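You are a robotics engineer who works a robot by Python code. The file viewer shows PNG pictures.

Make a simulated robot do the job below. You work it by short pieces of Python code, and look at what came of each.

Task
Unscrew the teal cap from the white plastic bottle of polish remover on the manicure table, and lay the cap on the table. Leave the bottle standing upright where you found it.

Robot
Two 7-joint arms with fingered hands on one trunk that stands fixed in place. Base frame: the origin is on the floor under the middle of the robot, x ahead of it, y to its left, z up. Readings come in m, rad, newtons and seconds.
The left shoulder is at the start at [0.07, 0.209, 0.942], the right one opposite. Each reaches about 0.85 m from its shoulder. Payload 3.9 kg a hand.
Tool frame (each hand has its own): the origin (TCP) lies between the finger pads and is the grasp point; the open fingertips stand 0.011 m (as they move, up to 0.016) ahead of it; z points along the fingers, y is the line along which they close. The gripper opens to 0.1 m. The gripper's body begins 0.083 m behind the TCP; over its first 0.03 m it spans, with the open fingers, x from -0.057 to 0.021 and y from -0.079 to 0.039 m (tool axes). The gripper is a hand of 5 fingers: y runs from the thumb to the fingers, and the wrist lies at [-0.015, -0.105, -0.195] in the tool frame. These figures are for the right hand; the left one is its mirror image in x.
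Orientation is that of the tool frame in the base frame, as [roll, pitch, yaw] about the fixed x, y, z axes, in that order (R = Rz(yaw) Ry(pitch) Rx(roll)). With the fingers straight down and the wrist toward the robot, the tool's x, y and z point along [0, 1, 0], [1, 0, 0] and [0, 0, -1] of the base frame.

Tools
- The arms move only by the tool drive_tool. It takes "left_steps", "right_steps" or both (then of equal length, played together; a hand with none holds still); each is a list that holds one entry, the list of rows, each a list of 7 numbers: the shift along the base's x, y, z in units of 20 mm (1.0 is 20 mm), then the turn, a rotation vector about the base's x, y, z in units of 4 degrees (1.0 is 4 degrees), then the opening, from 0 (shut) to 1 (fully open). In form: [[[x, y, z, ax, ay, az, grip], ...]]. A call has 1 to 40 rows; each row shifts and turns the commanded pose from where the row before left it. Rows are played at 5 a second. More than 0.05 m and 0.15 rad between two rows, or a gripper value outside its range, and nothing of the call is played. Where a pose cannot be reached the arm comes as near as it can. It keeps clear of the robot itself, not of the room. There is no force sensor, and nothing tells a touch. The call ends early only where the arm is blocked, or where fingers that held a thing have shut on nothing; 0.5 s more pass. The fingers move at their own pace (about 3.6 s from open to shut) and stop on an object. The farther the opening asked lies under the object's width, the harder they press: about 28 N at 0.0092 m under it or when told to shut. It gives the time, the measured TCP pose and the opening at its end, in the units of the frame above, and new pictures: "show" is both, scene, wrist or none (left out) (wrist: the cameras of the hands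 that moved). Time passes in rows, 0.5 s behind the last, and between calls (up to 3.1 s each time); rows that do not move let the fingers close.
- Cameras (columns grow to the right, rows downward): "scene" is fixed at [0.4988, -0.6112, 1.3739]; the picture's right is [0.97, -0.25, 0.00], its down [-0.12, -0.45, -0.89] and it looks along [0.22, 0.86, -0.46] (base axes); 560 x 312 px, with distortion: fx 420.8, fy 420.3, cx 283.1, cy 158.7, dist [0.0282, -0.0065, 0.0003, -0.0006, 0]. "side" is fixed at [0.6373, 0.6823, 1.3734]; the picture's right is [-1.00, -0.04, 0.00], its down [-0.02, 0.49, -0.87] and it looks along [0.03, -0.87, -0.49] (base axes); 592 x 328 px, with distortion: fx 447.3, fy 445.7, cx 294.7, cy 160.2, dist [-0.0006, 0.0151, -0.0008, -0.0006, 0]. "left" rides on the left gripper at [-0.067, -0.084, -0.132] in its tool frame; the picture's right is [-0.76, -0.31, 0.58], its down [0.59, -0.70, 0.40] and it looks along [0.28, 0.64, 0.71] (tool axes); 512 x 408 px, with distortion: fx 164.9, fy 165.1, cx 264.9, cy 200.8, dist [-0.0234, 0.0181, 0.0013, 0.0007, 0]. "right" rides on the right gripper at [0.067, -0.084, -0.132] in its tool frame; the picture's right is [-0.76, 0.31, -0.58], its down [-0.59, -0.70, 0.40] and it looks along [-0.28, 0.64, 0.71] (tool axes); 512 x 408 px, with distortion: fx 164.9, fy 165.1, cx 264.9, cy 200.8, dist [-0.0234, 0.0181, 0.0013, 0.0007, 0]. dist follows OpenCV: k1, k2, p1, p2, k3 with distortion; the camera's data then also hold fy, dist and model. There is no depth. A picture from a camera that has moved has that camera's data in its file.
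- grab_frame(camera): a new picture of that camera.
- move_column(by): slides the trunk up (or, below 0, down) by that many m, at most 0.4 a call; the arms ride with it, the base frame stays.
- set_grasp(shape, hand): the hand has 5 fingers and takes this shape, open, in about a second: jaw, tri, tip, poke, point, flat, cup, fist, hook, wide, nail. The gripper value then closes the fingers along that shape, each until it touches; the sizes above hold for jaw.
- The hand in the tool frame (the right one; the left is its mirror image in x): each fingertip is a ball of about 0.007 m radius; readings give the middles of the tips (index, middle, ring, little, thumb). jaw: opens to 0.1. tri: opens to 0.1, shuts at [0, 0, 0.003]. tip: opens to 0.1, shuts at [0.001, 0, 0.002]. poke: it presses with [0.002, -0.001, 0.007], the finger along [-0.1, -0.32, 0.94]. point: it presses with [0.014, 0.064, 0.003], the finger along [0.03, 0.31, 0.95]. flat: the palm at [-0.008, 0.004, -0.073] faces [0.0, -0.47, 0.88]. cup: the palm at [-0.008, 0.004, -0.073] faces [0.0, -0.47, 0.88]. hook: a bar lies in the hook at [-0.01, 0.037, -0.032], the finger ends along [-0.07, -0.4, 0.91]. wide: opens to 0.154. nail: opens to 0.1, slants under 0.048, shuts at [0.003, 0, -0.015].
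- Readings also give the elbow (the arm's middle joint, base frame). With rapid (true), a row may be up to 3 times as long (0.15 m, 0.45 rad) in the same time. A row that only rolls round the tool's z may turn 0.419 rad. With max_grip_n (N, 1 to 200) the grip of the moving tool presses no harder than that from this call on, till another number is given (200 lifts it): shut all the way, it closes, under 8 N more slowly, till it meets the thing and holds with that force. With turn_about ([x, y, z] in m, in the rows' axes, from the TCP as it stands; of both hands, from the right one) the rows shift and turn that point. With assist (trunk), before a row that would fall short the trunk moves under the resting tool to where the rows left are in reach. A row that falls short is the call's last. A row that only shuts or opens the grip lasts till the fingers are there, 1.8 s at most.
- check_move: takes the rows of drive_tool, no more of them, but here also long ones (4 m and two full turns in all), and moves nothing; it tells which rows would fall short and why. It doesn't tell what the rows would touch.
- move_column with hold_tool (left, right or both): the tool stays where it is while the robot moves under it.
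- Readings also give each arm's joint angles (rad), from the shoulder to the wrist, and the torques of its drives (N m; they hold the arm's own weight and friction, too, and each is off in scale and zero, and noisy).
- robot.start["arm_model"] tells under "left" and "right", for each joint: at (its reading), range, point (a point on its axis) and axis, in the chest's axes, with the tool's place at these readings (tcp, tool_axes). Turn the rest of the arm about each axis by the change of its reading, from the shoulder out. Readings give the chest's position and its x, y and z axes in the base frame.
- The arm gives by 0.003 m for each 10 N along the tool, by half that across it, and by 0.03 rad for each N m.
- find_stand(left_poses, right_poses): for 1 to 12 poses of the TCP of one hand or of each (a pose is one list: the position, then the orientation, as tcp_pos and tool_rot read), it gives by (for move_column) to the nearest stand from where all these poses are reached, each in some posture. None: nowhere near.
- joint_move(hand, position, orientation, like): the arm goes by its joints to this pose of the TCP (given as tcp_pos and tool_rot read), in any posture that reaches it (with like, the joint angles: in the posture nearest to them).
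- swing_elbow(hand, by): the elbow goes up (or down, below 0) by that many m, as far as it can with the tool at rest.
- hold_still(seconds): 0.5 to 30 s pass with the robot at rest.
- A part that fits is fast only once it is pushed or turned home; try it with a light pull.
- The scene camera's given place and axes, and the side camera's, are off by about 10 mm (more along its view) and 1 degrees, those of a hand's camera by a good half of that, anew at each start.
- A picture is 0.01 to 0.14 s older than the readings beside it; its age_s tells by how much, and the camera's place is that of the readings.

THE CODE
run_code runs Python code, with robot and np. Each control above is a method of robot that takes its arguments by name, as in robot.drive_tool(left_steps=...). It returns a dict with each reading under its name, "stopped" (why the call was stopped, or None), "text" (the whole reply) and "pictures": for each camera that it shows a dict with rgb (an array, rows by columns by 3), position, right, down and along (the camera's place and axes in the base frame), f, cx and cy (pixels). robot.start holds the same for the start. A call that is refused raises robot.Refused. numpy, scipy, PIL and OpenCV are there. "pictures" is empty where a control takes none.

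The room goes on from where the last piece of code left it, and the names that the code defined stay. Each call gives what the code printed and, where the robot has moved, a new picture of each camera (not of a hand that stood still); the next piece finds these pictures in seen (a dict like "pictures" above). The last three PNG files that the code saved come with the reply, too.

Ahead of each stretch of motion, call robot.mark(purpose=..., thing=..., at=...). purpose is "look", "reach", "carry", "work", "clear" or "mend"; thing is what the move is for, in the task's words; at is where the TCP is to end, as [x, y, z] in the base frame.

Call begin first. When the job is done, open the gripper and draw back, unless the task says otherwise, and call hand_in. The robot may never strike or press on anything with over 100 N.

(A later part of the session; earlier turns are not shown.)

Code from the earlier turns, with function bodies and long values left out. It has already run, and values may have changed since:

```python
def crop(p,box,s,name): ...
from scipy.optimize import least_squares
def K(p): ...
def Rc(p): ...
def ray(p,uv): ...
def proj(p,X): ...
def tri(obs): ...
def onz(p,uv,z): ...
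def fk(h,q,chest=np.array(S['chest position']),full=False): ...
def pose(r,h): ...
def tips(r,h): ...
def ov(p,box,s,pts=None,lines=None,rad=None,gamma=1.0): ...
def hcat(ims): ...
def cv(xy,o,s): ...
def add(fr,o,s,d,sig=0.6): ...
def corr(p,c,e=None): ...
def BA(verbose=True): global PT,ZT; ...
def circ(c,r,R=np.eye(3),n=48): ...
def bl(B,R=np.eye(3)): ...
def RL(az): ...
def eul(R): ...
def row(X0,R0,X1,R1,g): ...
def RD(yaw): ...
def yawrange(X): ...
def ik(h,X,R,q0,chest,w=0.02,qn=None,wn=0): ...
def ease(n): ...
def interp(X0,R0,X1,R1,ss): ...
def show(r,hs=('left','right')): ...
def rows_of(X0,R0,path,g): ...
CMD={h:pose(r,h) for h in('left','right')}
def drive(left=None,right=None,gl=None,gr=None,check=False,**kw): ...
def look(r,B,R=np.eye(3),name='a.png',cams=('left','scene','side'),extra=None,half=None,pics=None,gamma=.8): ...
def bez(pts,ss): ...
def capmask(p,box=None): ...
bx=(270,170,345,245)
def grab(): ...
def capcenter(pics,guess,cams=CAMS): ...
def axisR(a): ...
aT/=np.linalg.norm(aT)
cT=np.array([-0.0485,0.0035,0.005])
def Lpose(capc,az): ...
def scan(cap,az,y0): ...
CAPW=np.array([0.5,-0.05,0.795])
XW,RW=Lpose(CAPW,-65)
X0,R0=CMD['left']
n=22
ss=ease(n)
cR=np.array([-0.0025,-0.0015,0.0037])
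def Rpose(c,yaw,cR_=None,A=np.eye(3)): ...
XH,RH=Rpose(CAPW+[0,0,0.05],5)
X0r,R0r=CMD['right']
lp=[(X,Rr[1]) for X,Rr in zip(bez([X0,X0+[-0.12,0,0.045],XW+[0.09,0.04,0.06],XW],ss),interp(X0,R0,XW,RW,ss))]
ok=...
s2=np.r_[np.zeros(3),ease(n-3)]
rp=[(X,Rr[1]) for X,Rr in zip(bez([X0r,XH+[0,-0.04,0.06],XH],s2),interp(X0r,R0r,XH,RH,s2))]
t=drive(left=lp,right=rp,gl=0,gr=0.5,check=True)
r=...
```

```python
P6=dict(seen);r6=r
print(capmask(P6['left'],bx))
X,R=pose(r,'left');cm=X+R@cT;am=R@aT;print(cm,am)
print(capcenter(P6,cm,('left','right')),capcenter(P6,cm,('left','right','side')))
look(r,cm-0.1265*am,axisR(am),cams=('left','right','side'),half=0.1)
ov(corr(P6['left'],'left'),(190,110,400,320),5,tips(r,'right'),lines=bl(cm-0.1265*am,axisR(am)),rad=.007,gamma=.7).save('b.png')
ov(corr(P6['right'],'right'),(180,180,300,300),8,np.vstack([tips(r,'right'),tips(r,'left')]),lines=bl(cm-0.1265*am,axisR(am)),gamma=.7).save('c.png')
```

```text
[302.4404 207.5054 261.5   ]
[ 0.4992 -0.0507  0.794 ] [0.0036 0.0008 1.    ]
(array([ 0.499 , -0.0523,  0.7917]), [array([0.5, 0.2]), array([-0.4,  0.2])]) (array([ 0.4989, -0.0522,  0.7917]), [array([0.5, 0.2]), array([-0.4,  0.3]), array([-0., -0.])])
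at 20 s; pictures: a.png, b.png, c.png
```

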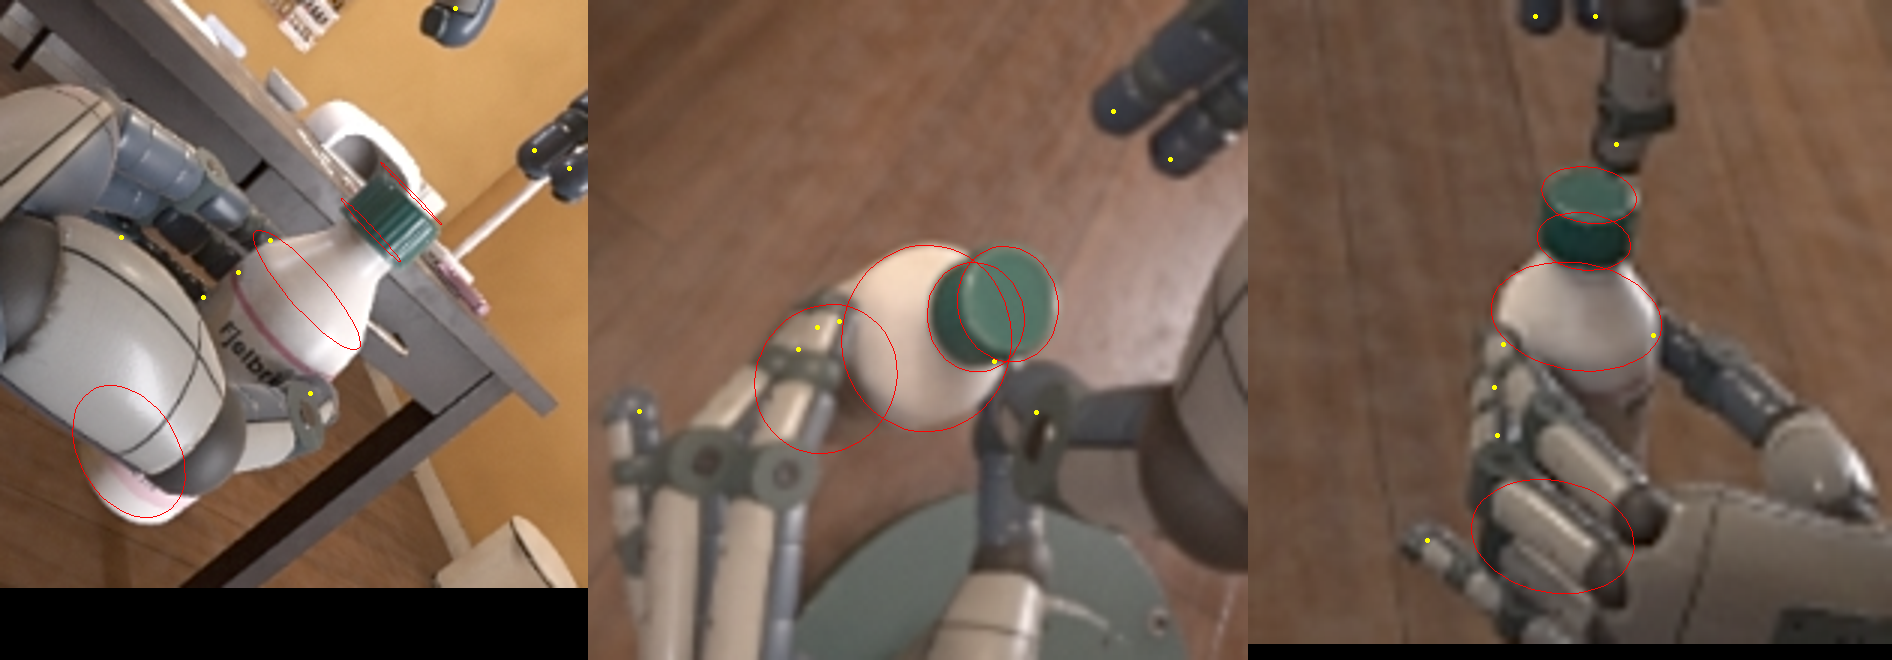

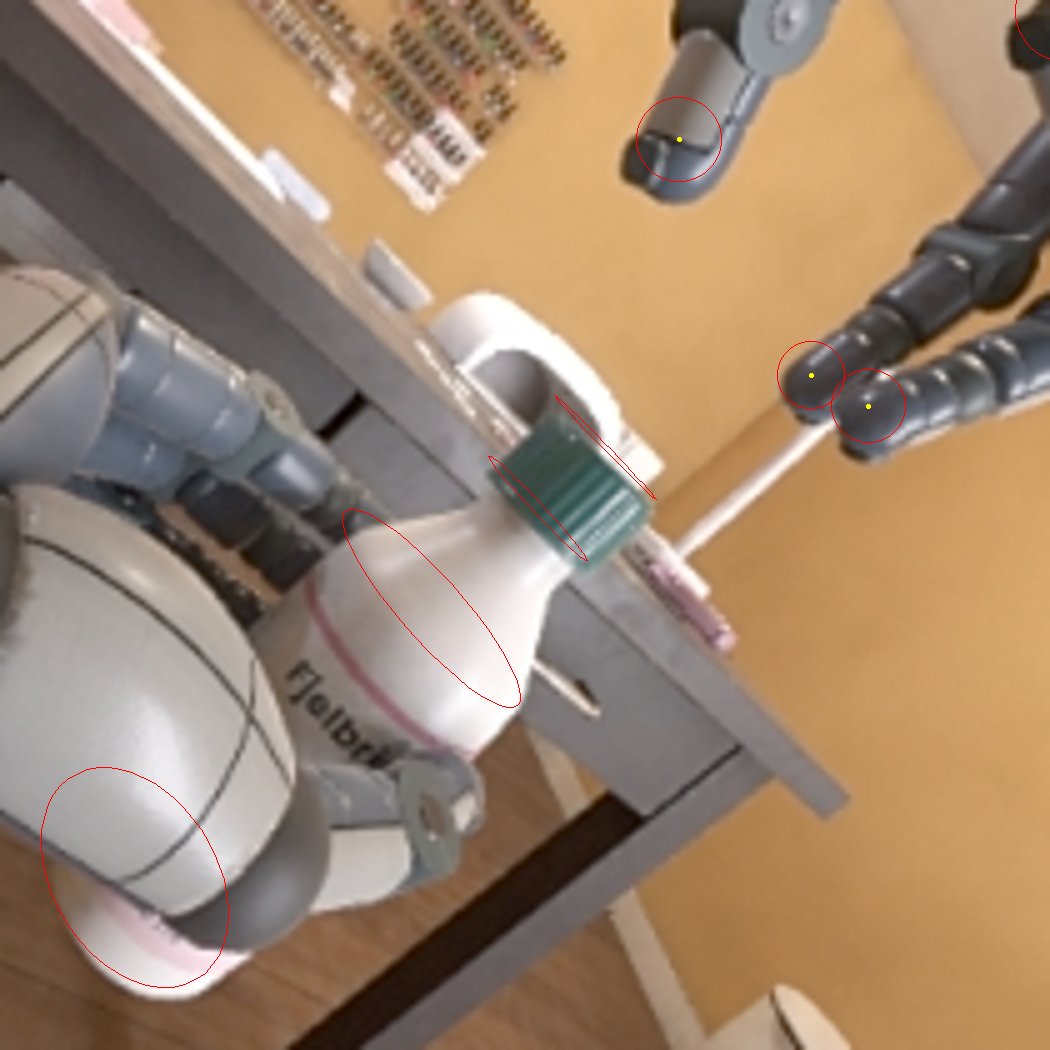

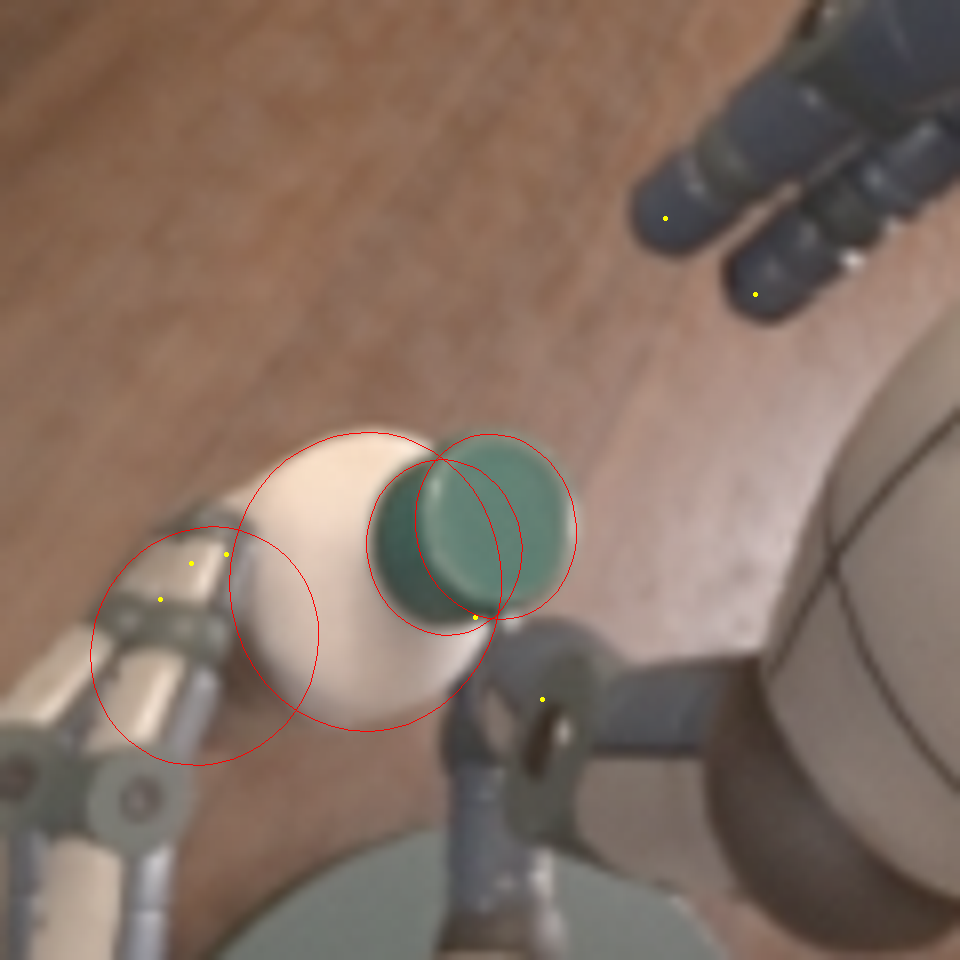

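```python
cR=np.array([-0.0007,-0.0015,0.004])
CC=np.array([0.4987,-0.0520,0.7937])
XC,RC=Rpose(CC,5)
robot.mark(purpose='reach',thing='teal cap',at=[float(v) for v in XC])
path=interp(*CMD['right'],XC,RC,ease(7))
full=path+[Rpose(CC+[0,0,0.003*(y-5)/360],y) for y in range(20,411,15)]
t=drive(right=full,gr=0.4,check=True);print(t)
r=drive(right=path+[path[-1]]*2,gr=[.5,.5,.5,.46,.42,.38,.36,0,0]);show(r)
```

```text
right hand would fall short: row 34 (row 34: joint 6, 7 at its end (1 is at the shoulder); short by 0.001 m and 0.087 rad; another posture of the arm reaches the last pose; with assist the robot looks for a place from which the rows are in reach)
right fingertips at the last pose, as now bent (base frame): [[0.531, -0.067, 0.796], [0.52, -0.08, 0.796], [0.472, -0.06, 0.841], [0.467, -0.069, 0.849], [0.476, -0.031, 0.797]]
t 23.8 stopped None chest [-0.0008, -0.0008, 0.8429]
  left tcp_pos [0.5028, -0.0465, 0.7458]
  left tool_rot [1.429, 1.423, 0.296]
  left finger_gap 0.0347
  left fingertips [[-0.0065, 0.0227, 0.0036], [0.0111, 0.0206, 0.0047], [0.0267, 0.0182, 0.0007], [0.0426, 0.051, -0.0195], [-0.001, -0.0333, 0.0028]]
  left joint angles [1.278, 0.883, 1.401, 2.299, -0.962, 1.18, -0.166]
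  left joint torques [10.33, 0.53, 8.68, 2.54, -1.07, 0.15, 0.09]
  right tcp_pos [0.5002, -0.054, 0.7968]
  right tool_rot [-3.139, -0.002, 0.089]
  right finger_gap 0.0137
  right fingertips [[0.009, 0.0125, 0.0027], [-0.0105, 0.0133, 0.0032], [-0.0234, -0.0183, -0.0476], [-0.0325, -0.0177, -0.058], [0.0014, -0.0192, 0.003]]
  right joint angles [2.758, -0.272, 0.487, 1.475, 0.058, -1.845, 2.724]
  right joint torques [8.46, 5.8, -1.0, -9.68, -0.47, -0.65, -0.11]
at 24 s; pictures: scene, right, side
```

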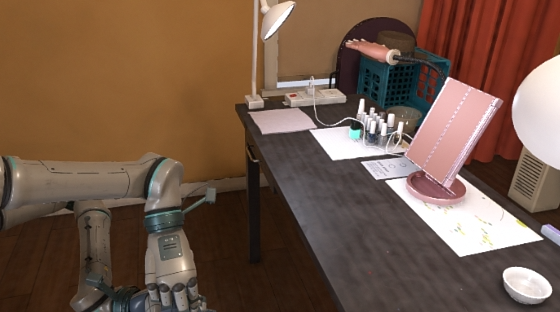

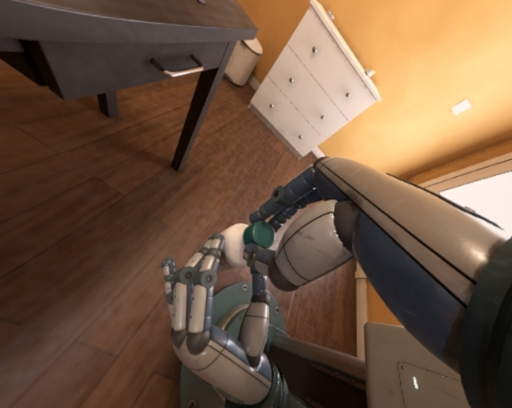

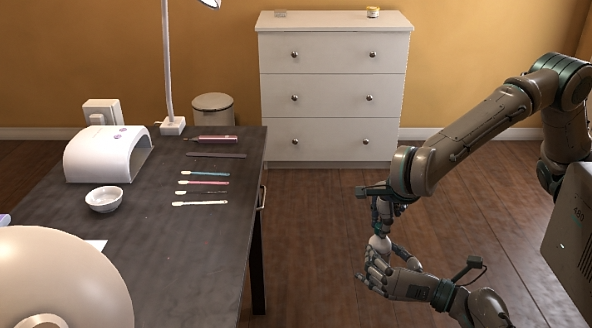

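```python
P7=grab();r7=r
def look2(r,Pn):
    X,R=pose(r,'left');cm=X+R@cT;am=R@aT;L=bl(cm-0.1265*am,axisR(am));Tt=np.vstack([tips(r,'right'),tips(r,'left')])
    hcat([ov(corr(Pn['left'],'left'),(190,150,360,320),5,tips(r,'right'),lines=L,gamma=.7),ov(corr(Pn['right'],'right'),(195,185,305,295),5,Tt,lines=L,gamma=.7),ov(corr(Pn['side'],'side'),(345,195,420,300),7,Tt,lines=L,gamma=.7)]).save('a.png')
def tipcircle(r):
    t=np.array(r['right_fingertips'])[[0,1,4]]
    s=least_squares(lambda c:np.linalg.norm(t[:,:2]-c[:2],axis=1)-c[2],[0,0,.02]).x
    X,R=pose(r,'right');return s,X+R@[s[0],s[1],t[:,2].mean()]
look2(r,P7);print(tipcircle(r))
```

```text
(array([-0.0014, -0.0018,  0.0176]), array([ 0.4987, -0.0523,  0.7938]))
at 24 s; pictures: a.png
```

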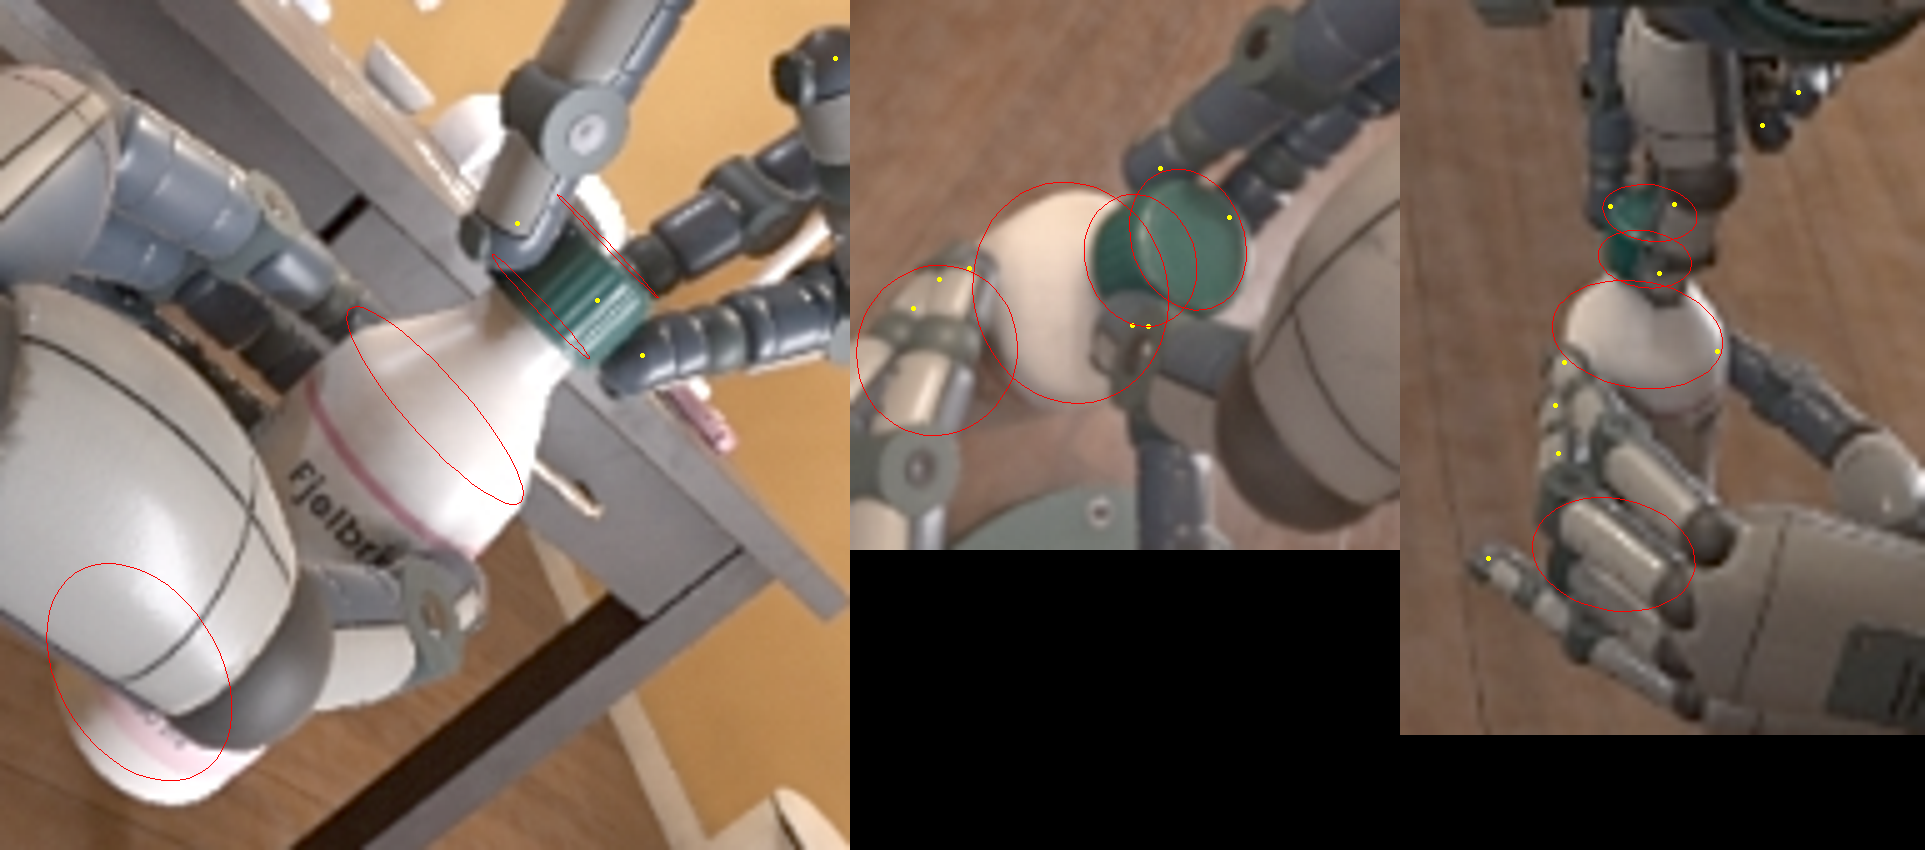

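```python
cR=np.array([-0.0010,-0.0018,0.004])
CC=CMD['right'][0]+CMD['right'][1]@cR
YAW=5;PITCH=0.0032
def trap(n,k):
    v=np.minimum(np.minimum(np.arange(1,n+1),np.arange(n,0,-1))/k,1);return np.cumsum(v)/v.sum()
def turn(to,k=3,**kw):
    global YAW
    n=int(np.ceil(abs(to-YAW)/8.3))+k-1
    path=[Rpose(CC+[0,0,PITCH*(y-5)/360],y) for y in YAW+(to-YAW)*trap(n,k)]
    robot.mark(purpose='work',thing='teal cap',at=[float(v) for v in path[-1][0]])
    r=drive(right=path,gr=0,**kw);YAW=to;return r
r=turn(65);show(r)
P8=grab();look2(r,P8);print(tipcircle(r))
```

```text
t 26.3 stopped None chest [-0.0008, -0.0008, 0.8432]
  left tcp_pos [0.5008, -0.0465, 0.7471]
  left tool_rot [1.443, 1.422, 0.305]
  left finger_gap 0.0351
  left fingertips [[-0.0065, 0.0219, 0.0043], [0.0109, 0.0185, 0.0036], [0.0279, 0.017, 0.0015], [0.0436, 0.0501, -0.0191], [0.0006, -0.0345, 0.0028]]
  left joint angles [1.279, 0.883, 1.401, 2.3, -0.962, 1.178, -0.166]
  left joint torques [10.49, 1.88, 8.02, 0.65, -0.36, 0.93, 0.05]
  right tcp_pos [0.5028, -0.0516, 0.797]
  right tool_rot [3.136, -0.004, 1.138]
  right finger_gap 0.0115
  right fingertips [[0.0074, 0.0051, 0.0008], [-0.0076, 0.0157, 0.0044], [-0.0227, -0.0188, -0.0549], [-0.0325, -0.0172, -0.0633], [-0.0176, -0.0182, -0.0009]]
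  right joint angles [2.759, 0.281, 0.792, 1.927, -0.843, -1.337, 2.035]
  right joint torques [8.92, 2.83, 5.84, -8.33, -0.32, -0.68, -0.17]
(array([-0.0091, -0.0023,  0.0181]), array([ 0.4969, -0.0589,  0.7955]))
at 26 s; pictures: scene, right, side, a.png
```

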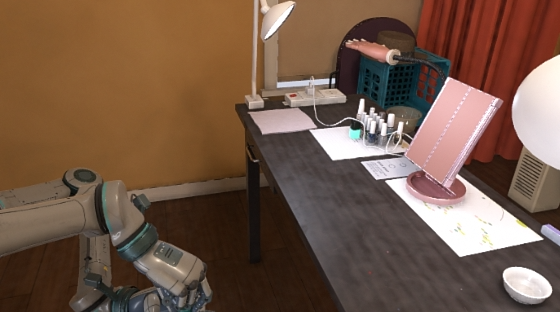

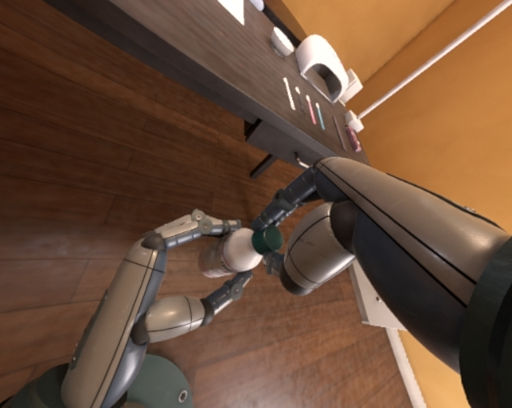

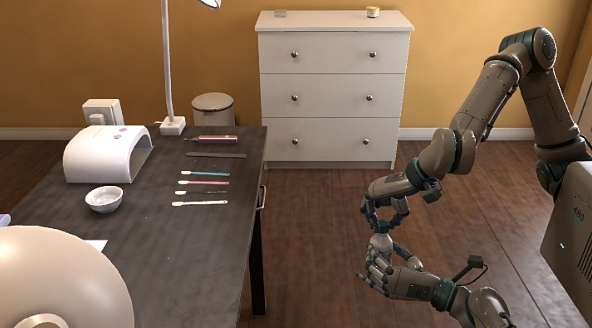

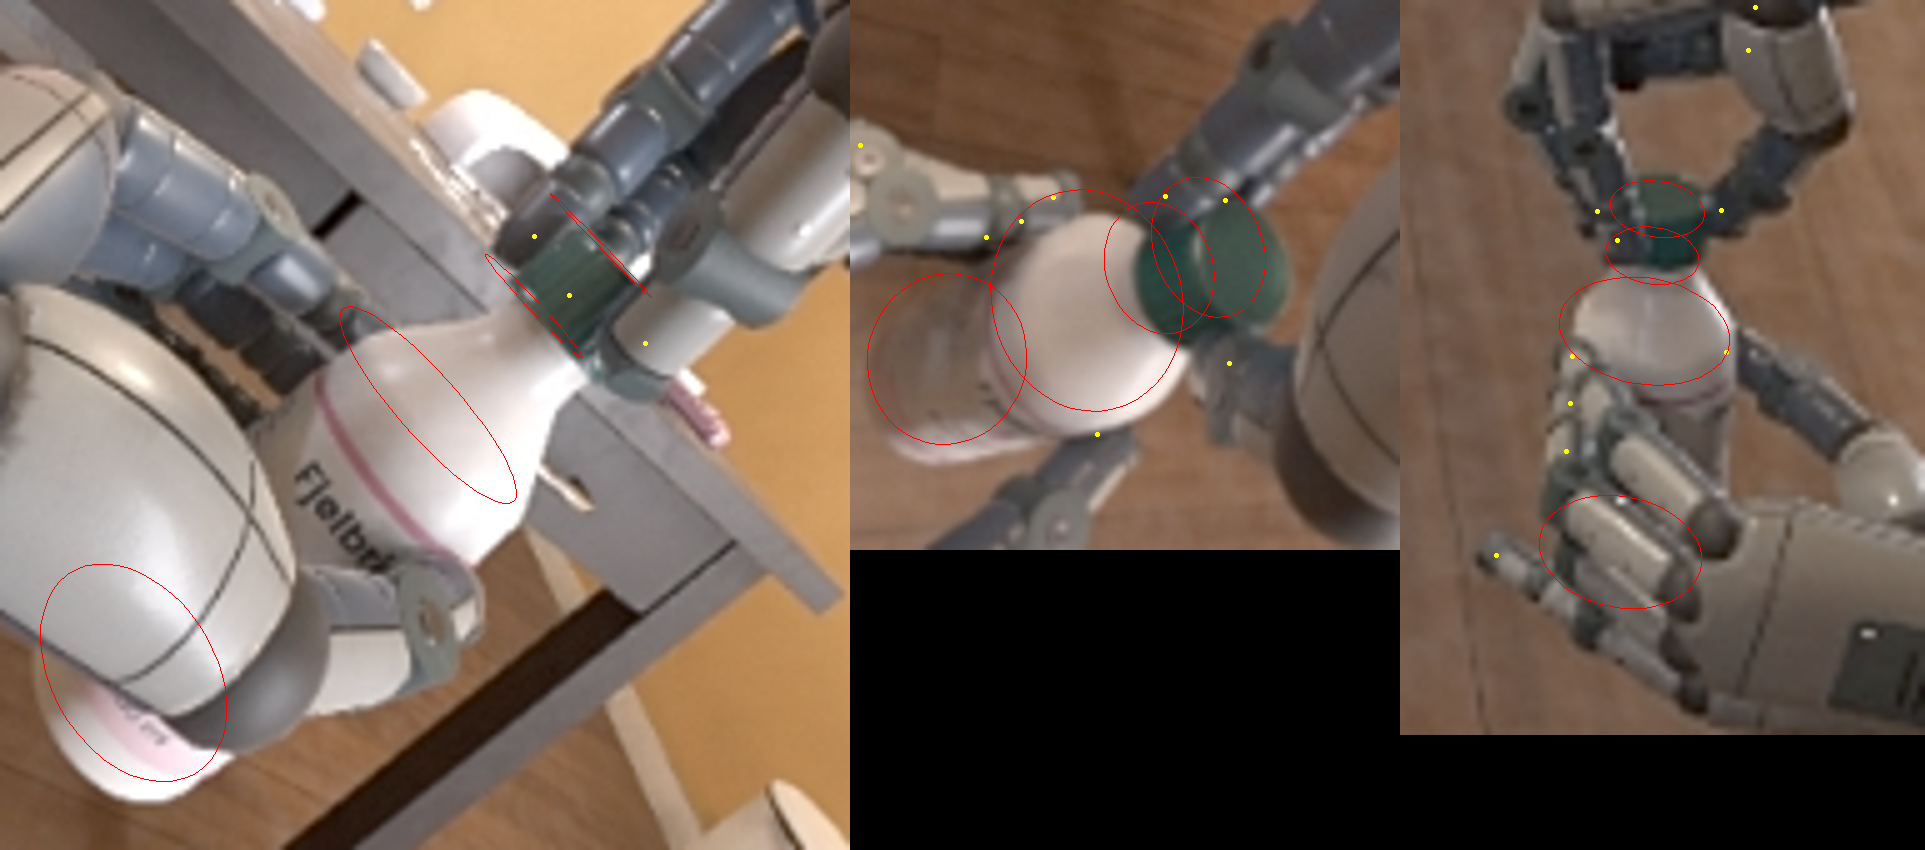

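```python
r=drive(right=[CMD['right']]*2,gr=0,max_grip_n=9);show(r)
P9=grab();look2(r,P9);print(tipcircle(r))
```

```text
t 27.2 stopped None chest [-0.0008, -0.0008, 0.8432]
  left tcp_pos [0.5018, -0.0453, 0.7462]
  left tool_rot [1.426, 1.424, 0.293]
  left finger_gap 0.0357
  left fingertips [[-0.0056, 0.0221, 0.003], [0.0109, 0.0185, 0.0036], [0.0287, 0.0178, 0.0005], [0.0436, 0.0501, -0.0191], [0.0012, -0.0347, 0.0027]]
  left joint angles [1.278, 0.885, 1.401, 2.297, -0.963, 1.175, -0.159]
  left joint torques [9.96, -0.16, 8.22, 2.86, -1.05, 0.03, -0.03]
  right tcp_pos [0.5017, -0.0528, 0.7978]
  right tool_rot [-3.141, -0.002, 1.134]
  right finger_gap 0.0164
  right fingertips [[0.0081, 0.0117, 0.0027], [-0.0082, 0.014, 0.0045], [-0.0227, -0.0188, -0.0549], [-0.0325, -0.0172, -0.0633], [-0.0005, -0.0221, 0.0036]]
  right joint angles [2.759, 0.283, 0.792, 1.925, -0.833, -1.344, 2.033]
  right joint torques [8.02, 1.69, 5.9, -10.16, -0.55, -0.27, -0.02]
(array([-0.0024, -0.0036,  0.0186]), array([ 0.4974, -0.0534,  0.7942]))
at 27 s; pictures: scene, right, side, a.png
```

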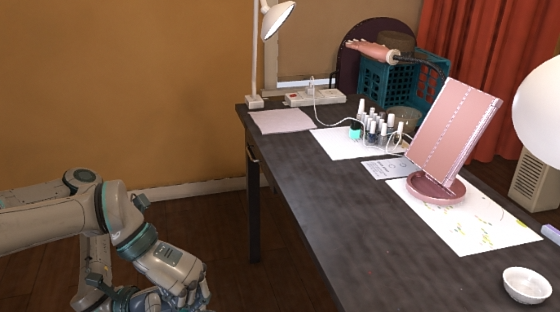

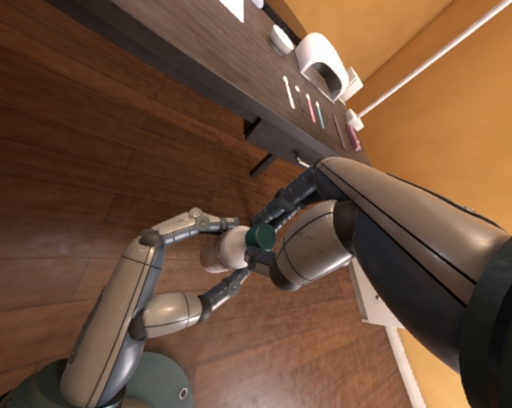

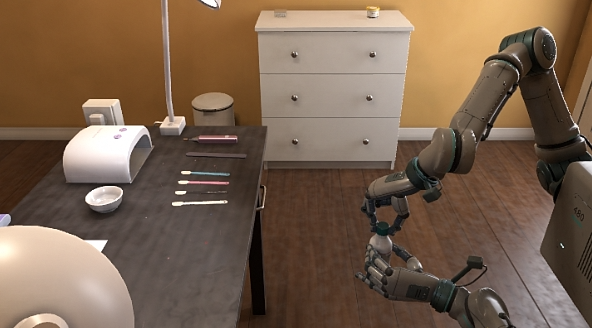

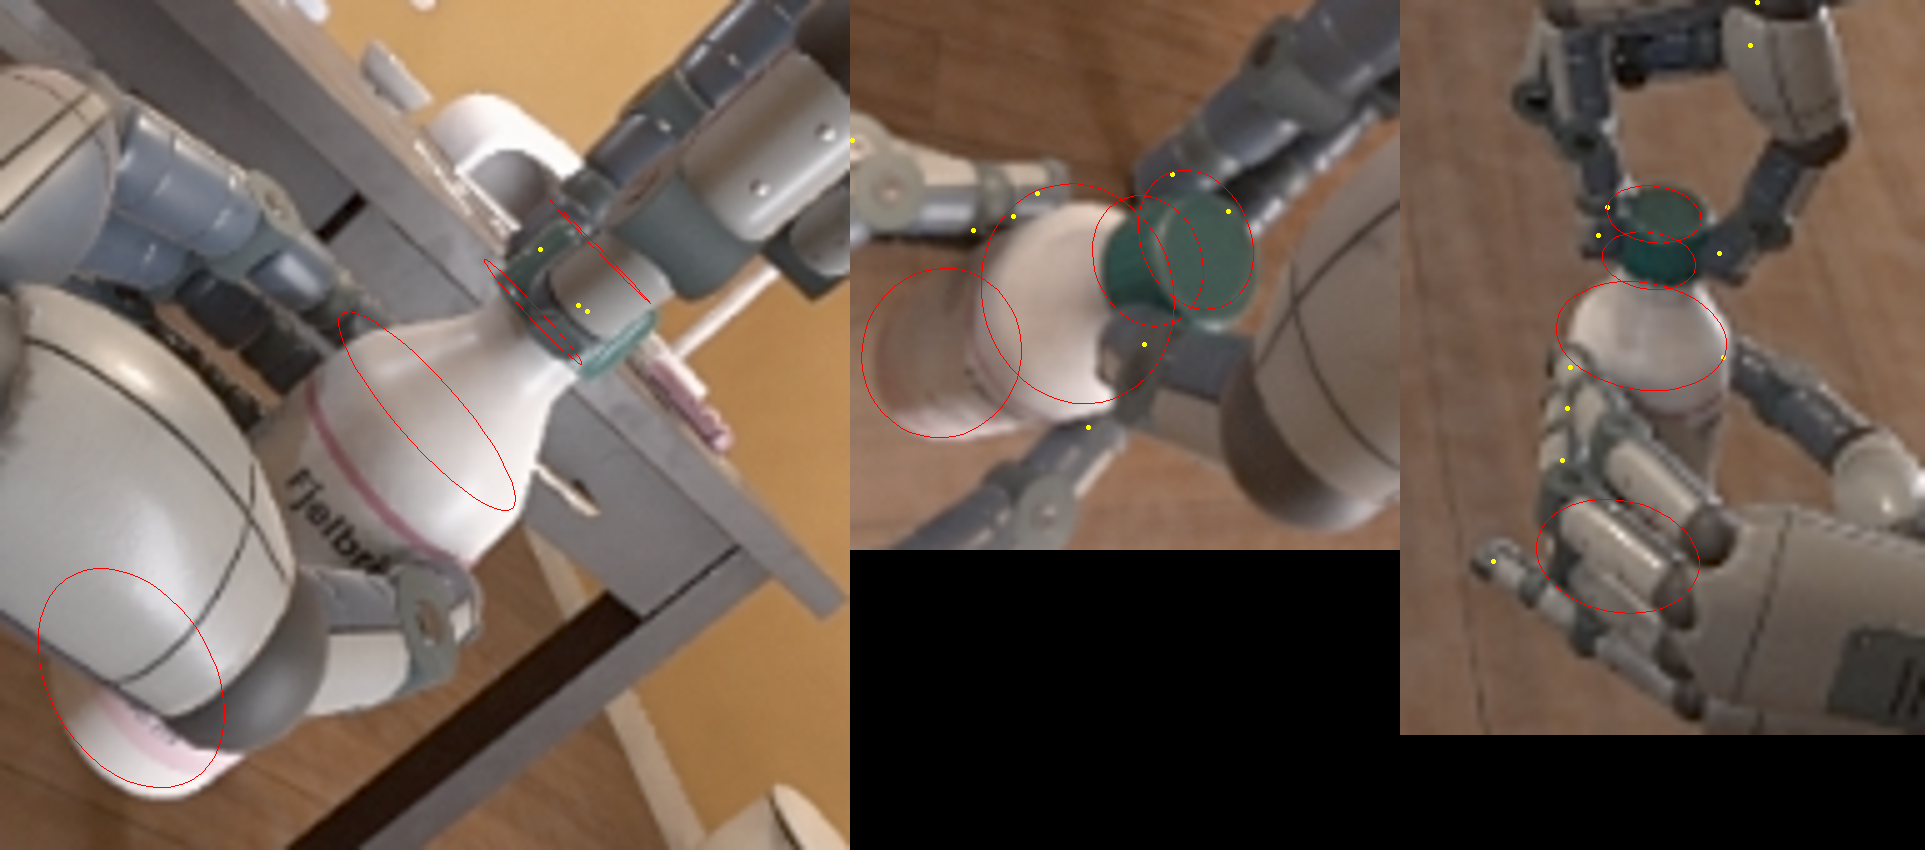

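```python
cR=np.array([-0.0016,-0.0030,0.004]);PITCH=0.0036
CC=CMD['right'][0]+CMD['right'][1]@cR-[0,0,PITCH*(YAW-5)/360];print(CC)
r=turn(200);show(r)
P10=grab();look2(r,P10);print(tipcircle(r))
hcat([ov(p['left'],(265,175,335,245),9,gamma=.7) for p in(P6,P7,P10)]).save('b.png')
```

```text
[ 0.497  -0.0518  0.7936]
t 31.3 stopped None chest [-0.0007, -0.0008, 0.8426]
  left tcp_pos [0.5017, -0.0455, 0.7461]
  left tool_rot [1.438, 1.424, 0.305]
  left finger_gap 0.0354
  left fingertips [[-0.0056, 0.0221, 0.003], [0.0115, 0.0196, 0.0043], [0.0287, 0.0178, 0.0005], [0.0422, 0.0493, -0.0182], [-0.0002, -0.0332, 0.0034]]
  left joint angles [1.279, 0.883, 1.401, 2.299, -0.962, 1.18, -0.164]
  left joint torques [10.95, 1.01, 8.41, 2.32, -0.79, 0.03, 0.05]
  right tcp_pos [0.4953, -0.0496, 0.8]
  right tool_rot [-3.141, -0.001, -2.791]
  right finger_gap 0.0188
  right fingertips [[0.0088, 0.0131, 0.0027], [-0.0082, 0.014, 0.0045], [-0.0227, -0.0188, -0.0549], [-0.0325, -0.0172, -0.0633], [-0.0006, -0.0228, 0.0037]]
  right joint angles [1.99, 0.667, 1.421, 1.475, -0.157, -1.707, -0.595]
  right joint torques [11.79, -1.11, 12.19, -3.41, 0.98, 0.65, 0.0]
(array([-0.0006, -0.0036,  0.0192]), array([ 0.4971, -0.0528,  0.7964]))
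at 31 s; pictures: scene, right, side, a.png, b.png
```

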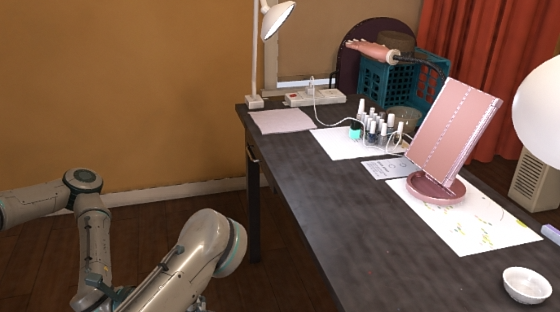

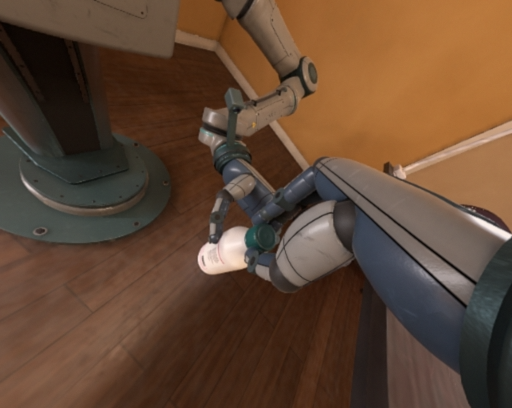

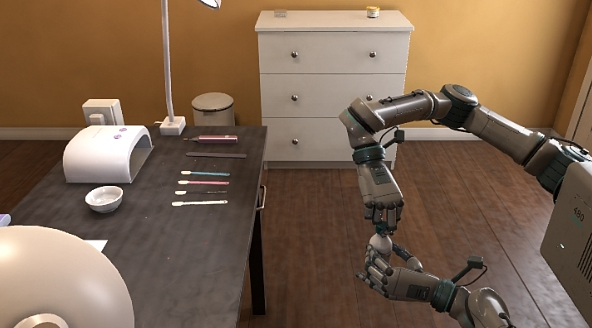

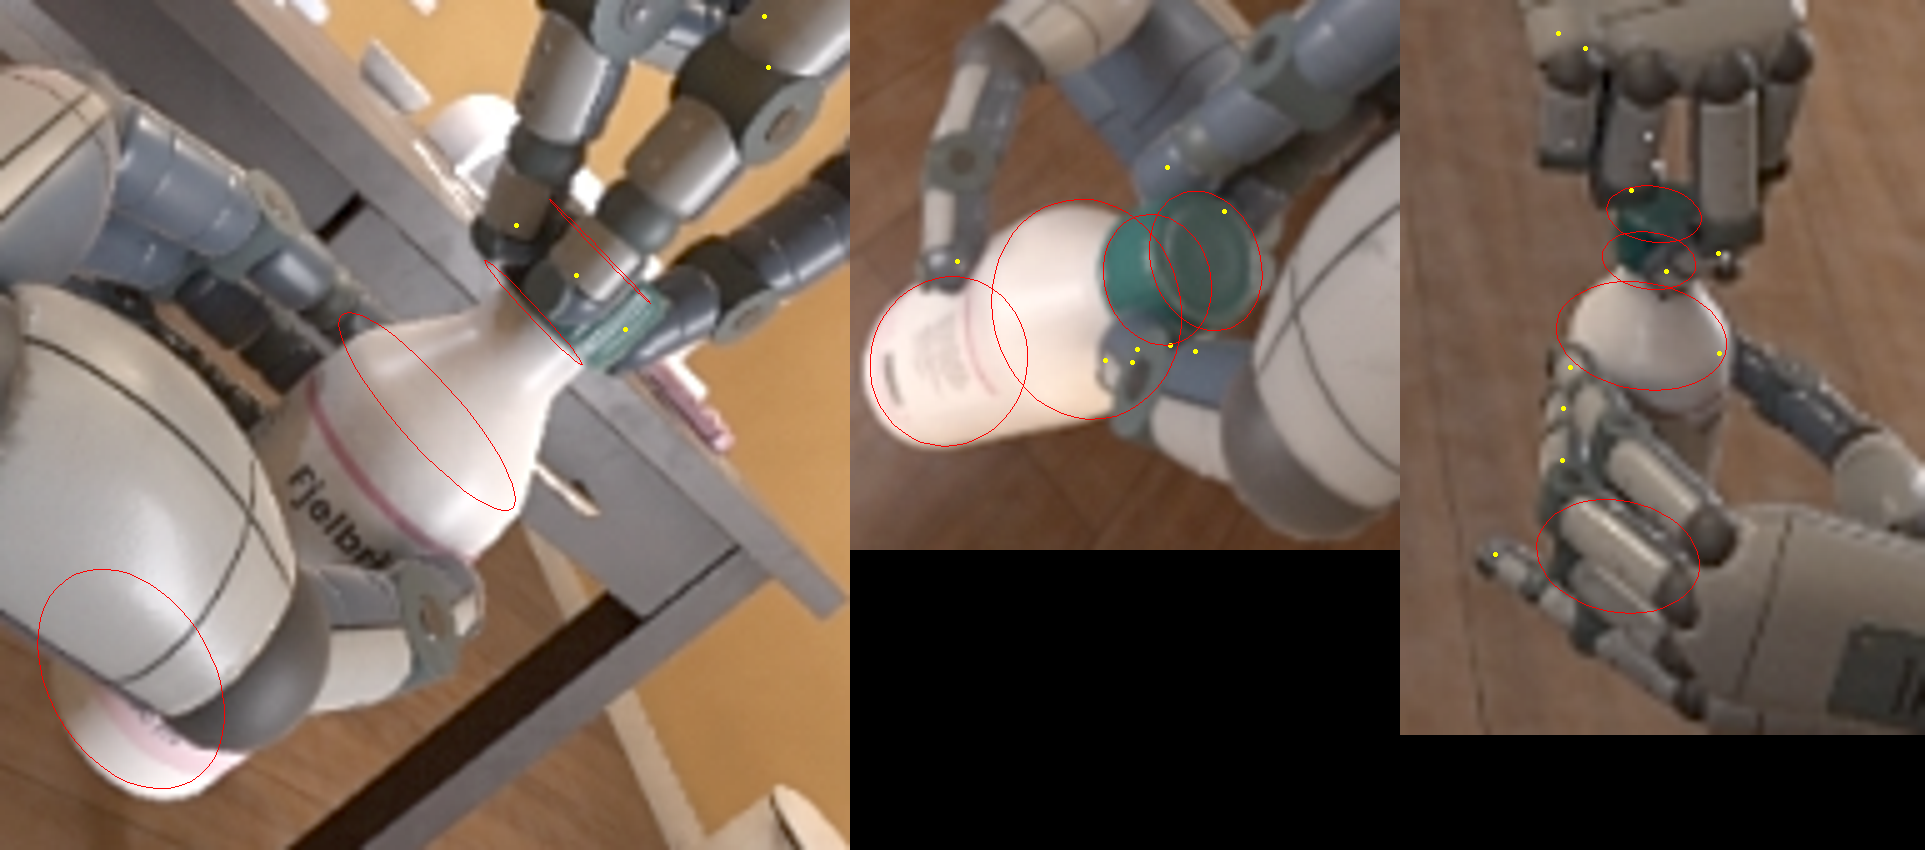

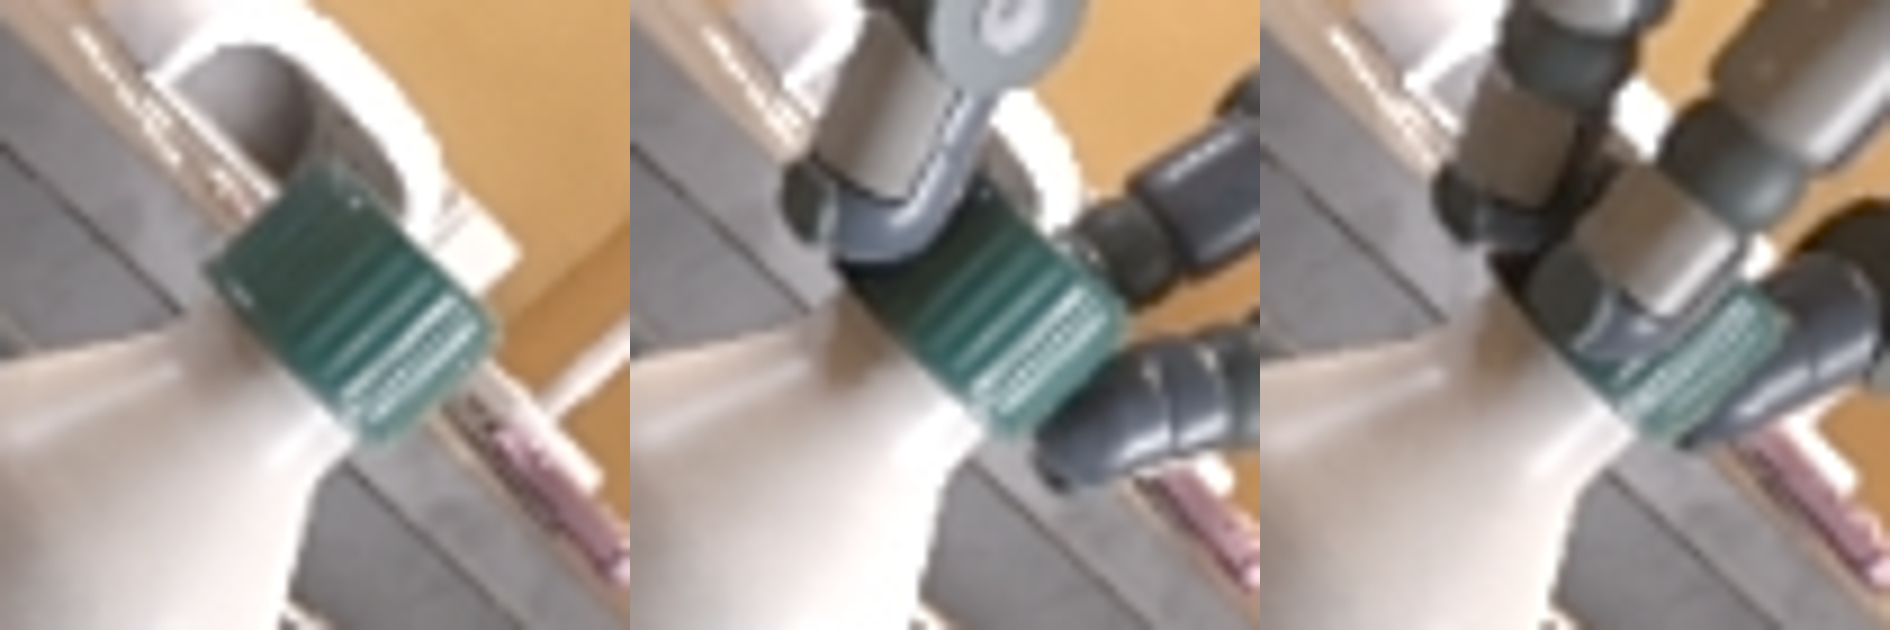

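```python
t=drive(right=[Rpose(CC+[0,0,PITCH*(y-5)/360],y) for y in range(205,401,5)],gr=0,check=True);print(t)
if t.startswith('every'):
    r=turn(390);show(r);print([l for l in r['text'].split('\n') if 'allow' in l])
    P11=grab();look2(r,P11);print(tipcircle(r))
    hcat([ov(p['left'],(265,175,335,245),9,gamma=.7) for p in(P7,P10,P11)]).save('b.png')
```

```text
every row is in reach
right fingertips at the last pose, as now bent (base frame): [[0.516, -0.056, 0.797], [0.503, -0.07, 0.796], [0.471, -0.053, 0.855], [0.466, -0.061, 0.863], [0.486, -0.035, 0.797]]
t 36.8 stopped None chest [-0.0001, 0.0001, 0.842]
  left tcp_pos [0.5019, -0.0456, 0.7463]
  left tool_rot [1.438, 1.424, 0.305]
  left finger_gap 0.0348
  left fingertips [[-0.0061, 0.0232, 0.0046], [0.0115, 0.0196, 0.0043], [0.0287, 0.0178, 0.0005], [0.0422, 0.0493, -0.0182], [-0.0002, -0.0332, 0.0034]]
  left joint angles [1.278, 0.883, 1.401, 2.297, -0.965, 1.178, -0.162]
  left joint torques [10.48, 0.18, 8.67, 2.49, -1.13, 0.26, 0.09]
  right tcp_pos [0.5021, -0.0533, 0.802]
  right tool_rot [-3.14, 0.003, 0.525]
  right finger_gap 0.0182
  right fingertips [[0.0087, 0.0113, 0.0027], [-0.0082, 0.014, 0.0045], [-0.0227, -0.0188, -0.0549], [-0.0325, -0.0172, -0.0633], [-0.0006, -0.0228, 0.0037]]
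  right joint angles [2.107, 0.368, 1.424, 1.679, -0.461, -2.658, -2.96]
  right joint torques [10.08, 1.57, 10.18, -4.18, -0.4, -0.48, -0.09]
["right joints allow a turn about the tool's z of: [3.665, -0.175]"]
(array([-0.0024, -0.004 ,  0.0189]), array([ 0.498 , -0.0511,  0.7984]))
at 37 s; pictures: scene, right, side, a.png, b.png
```

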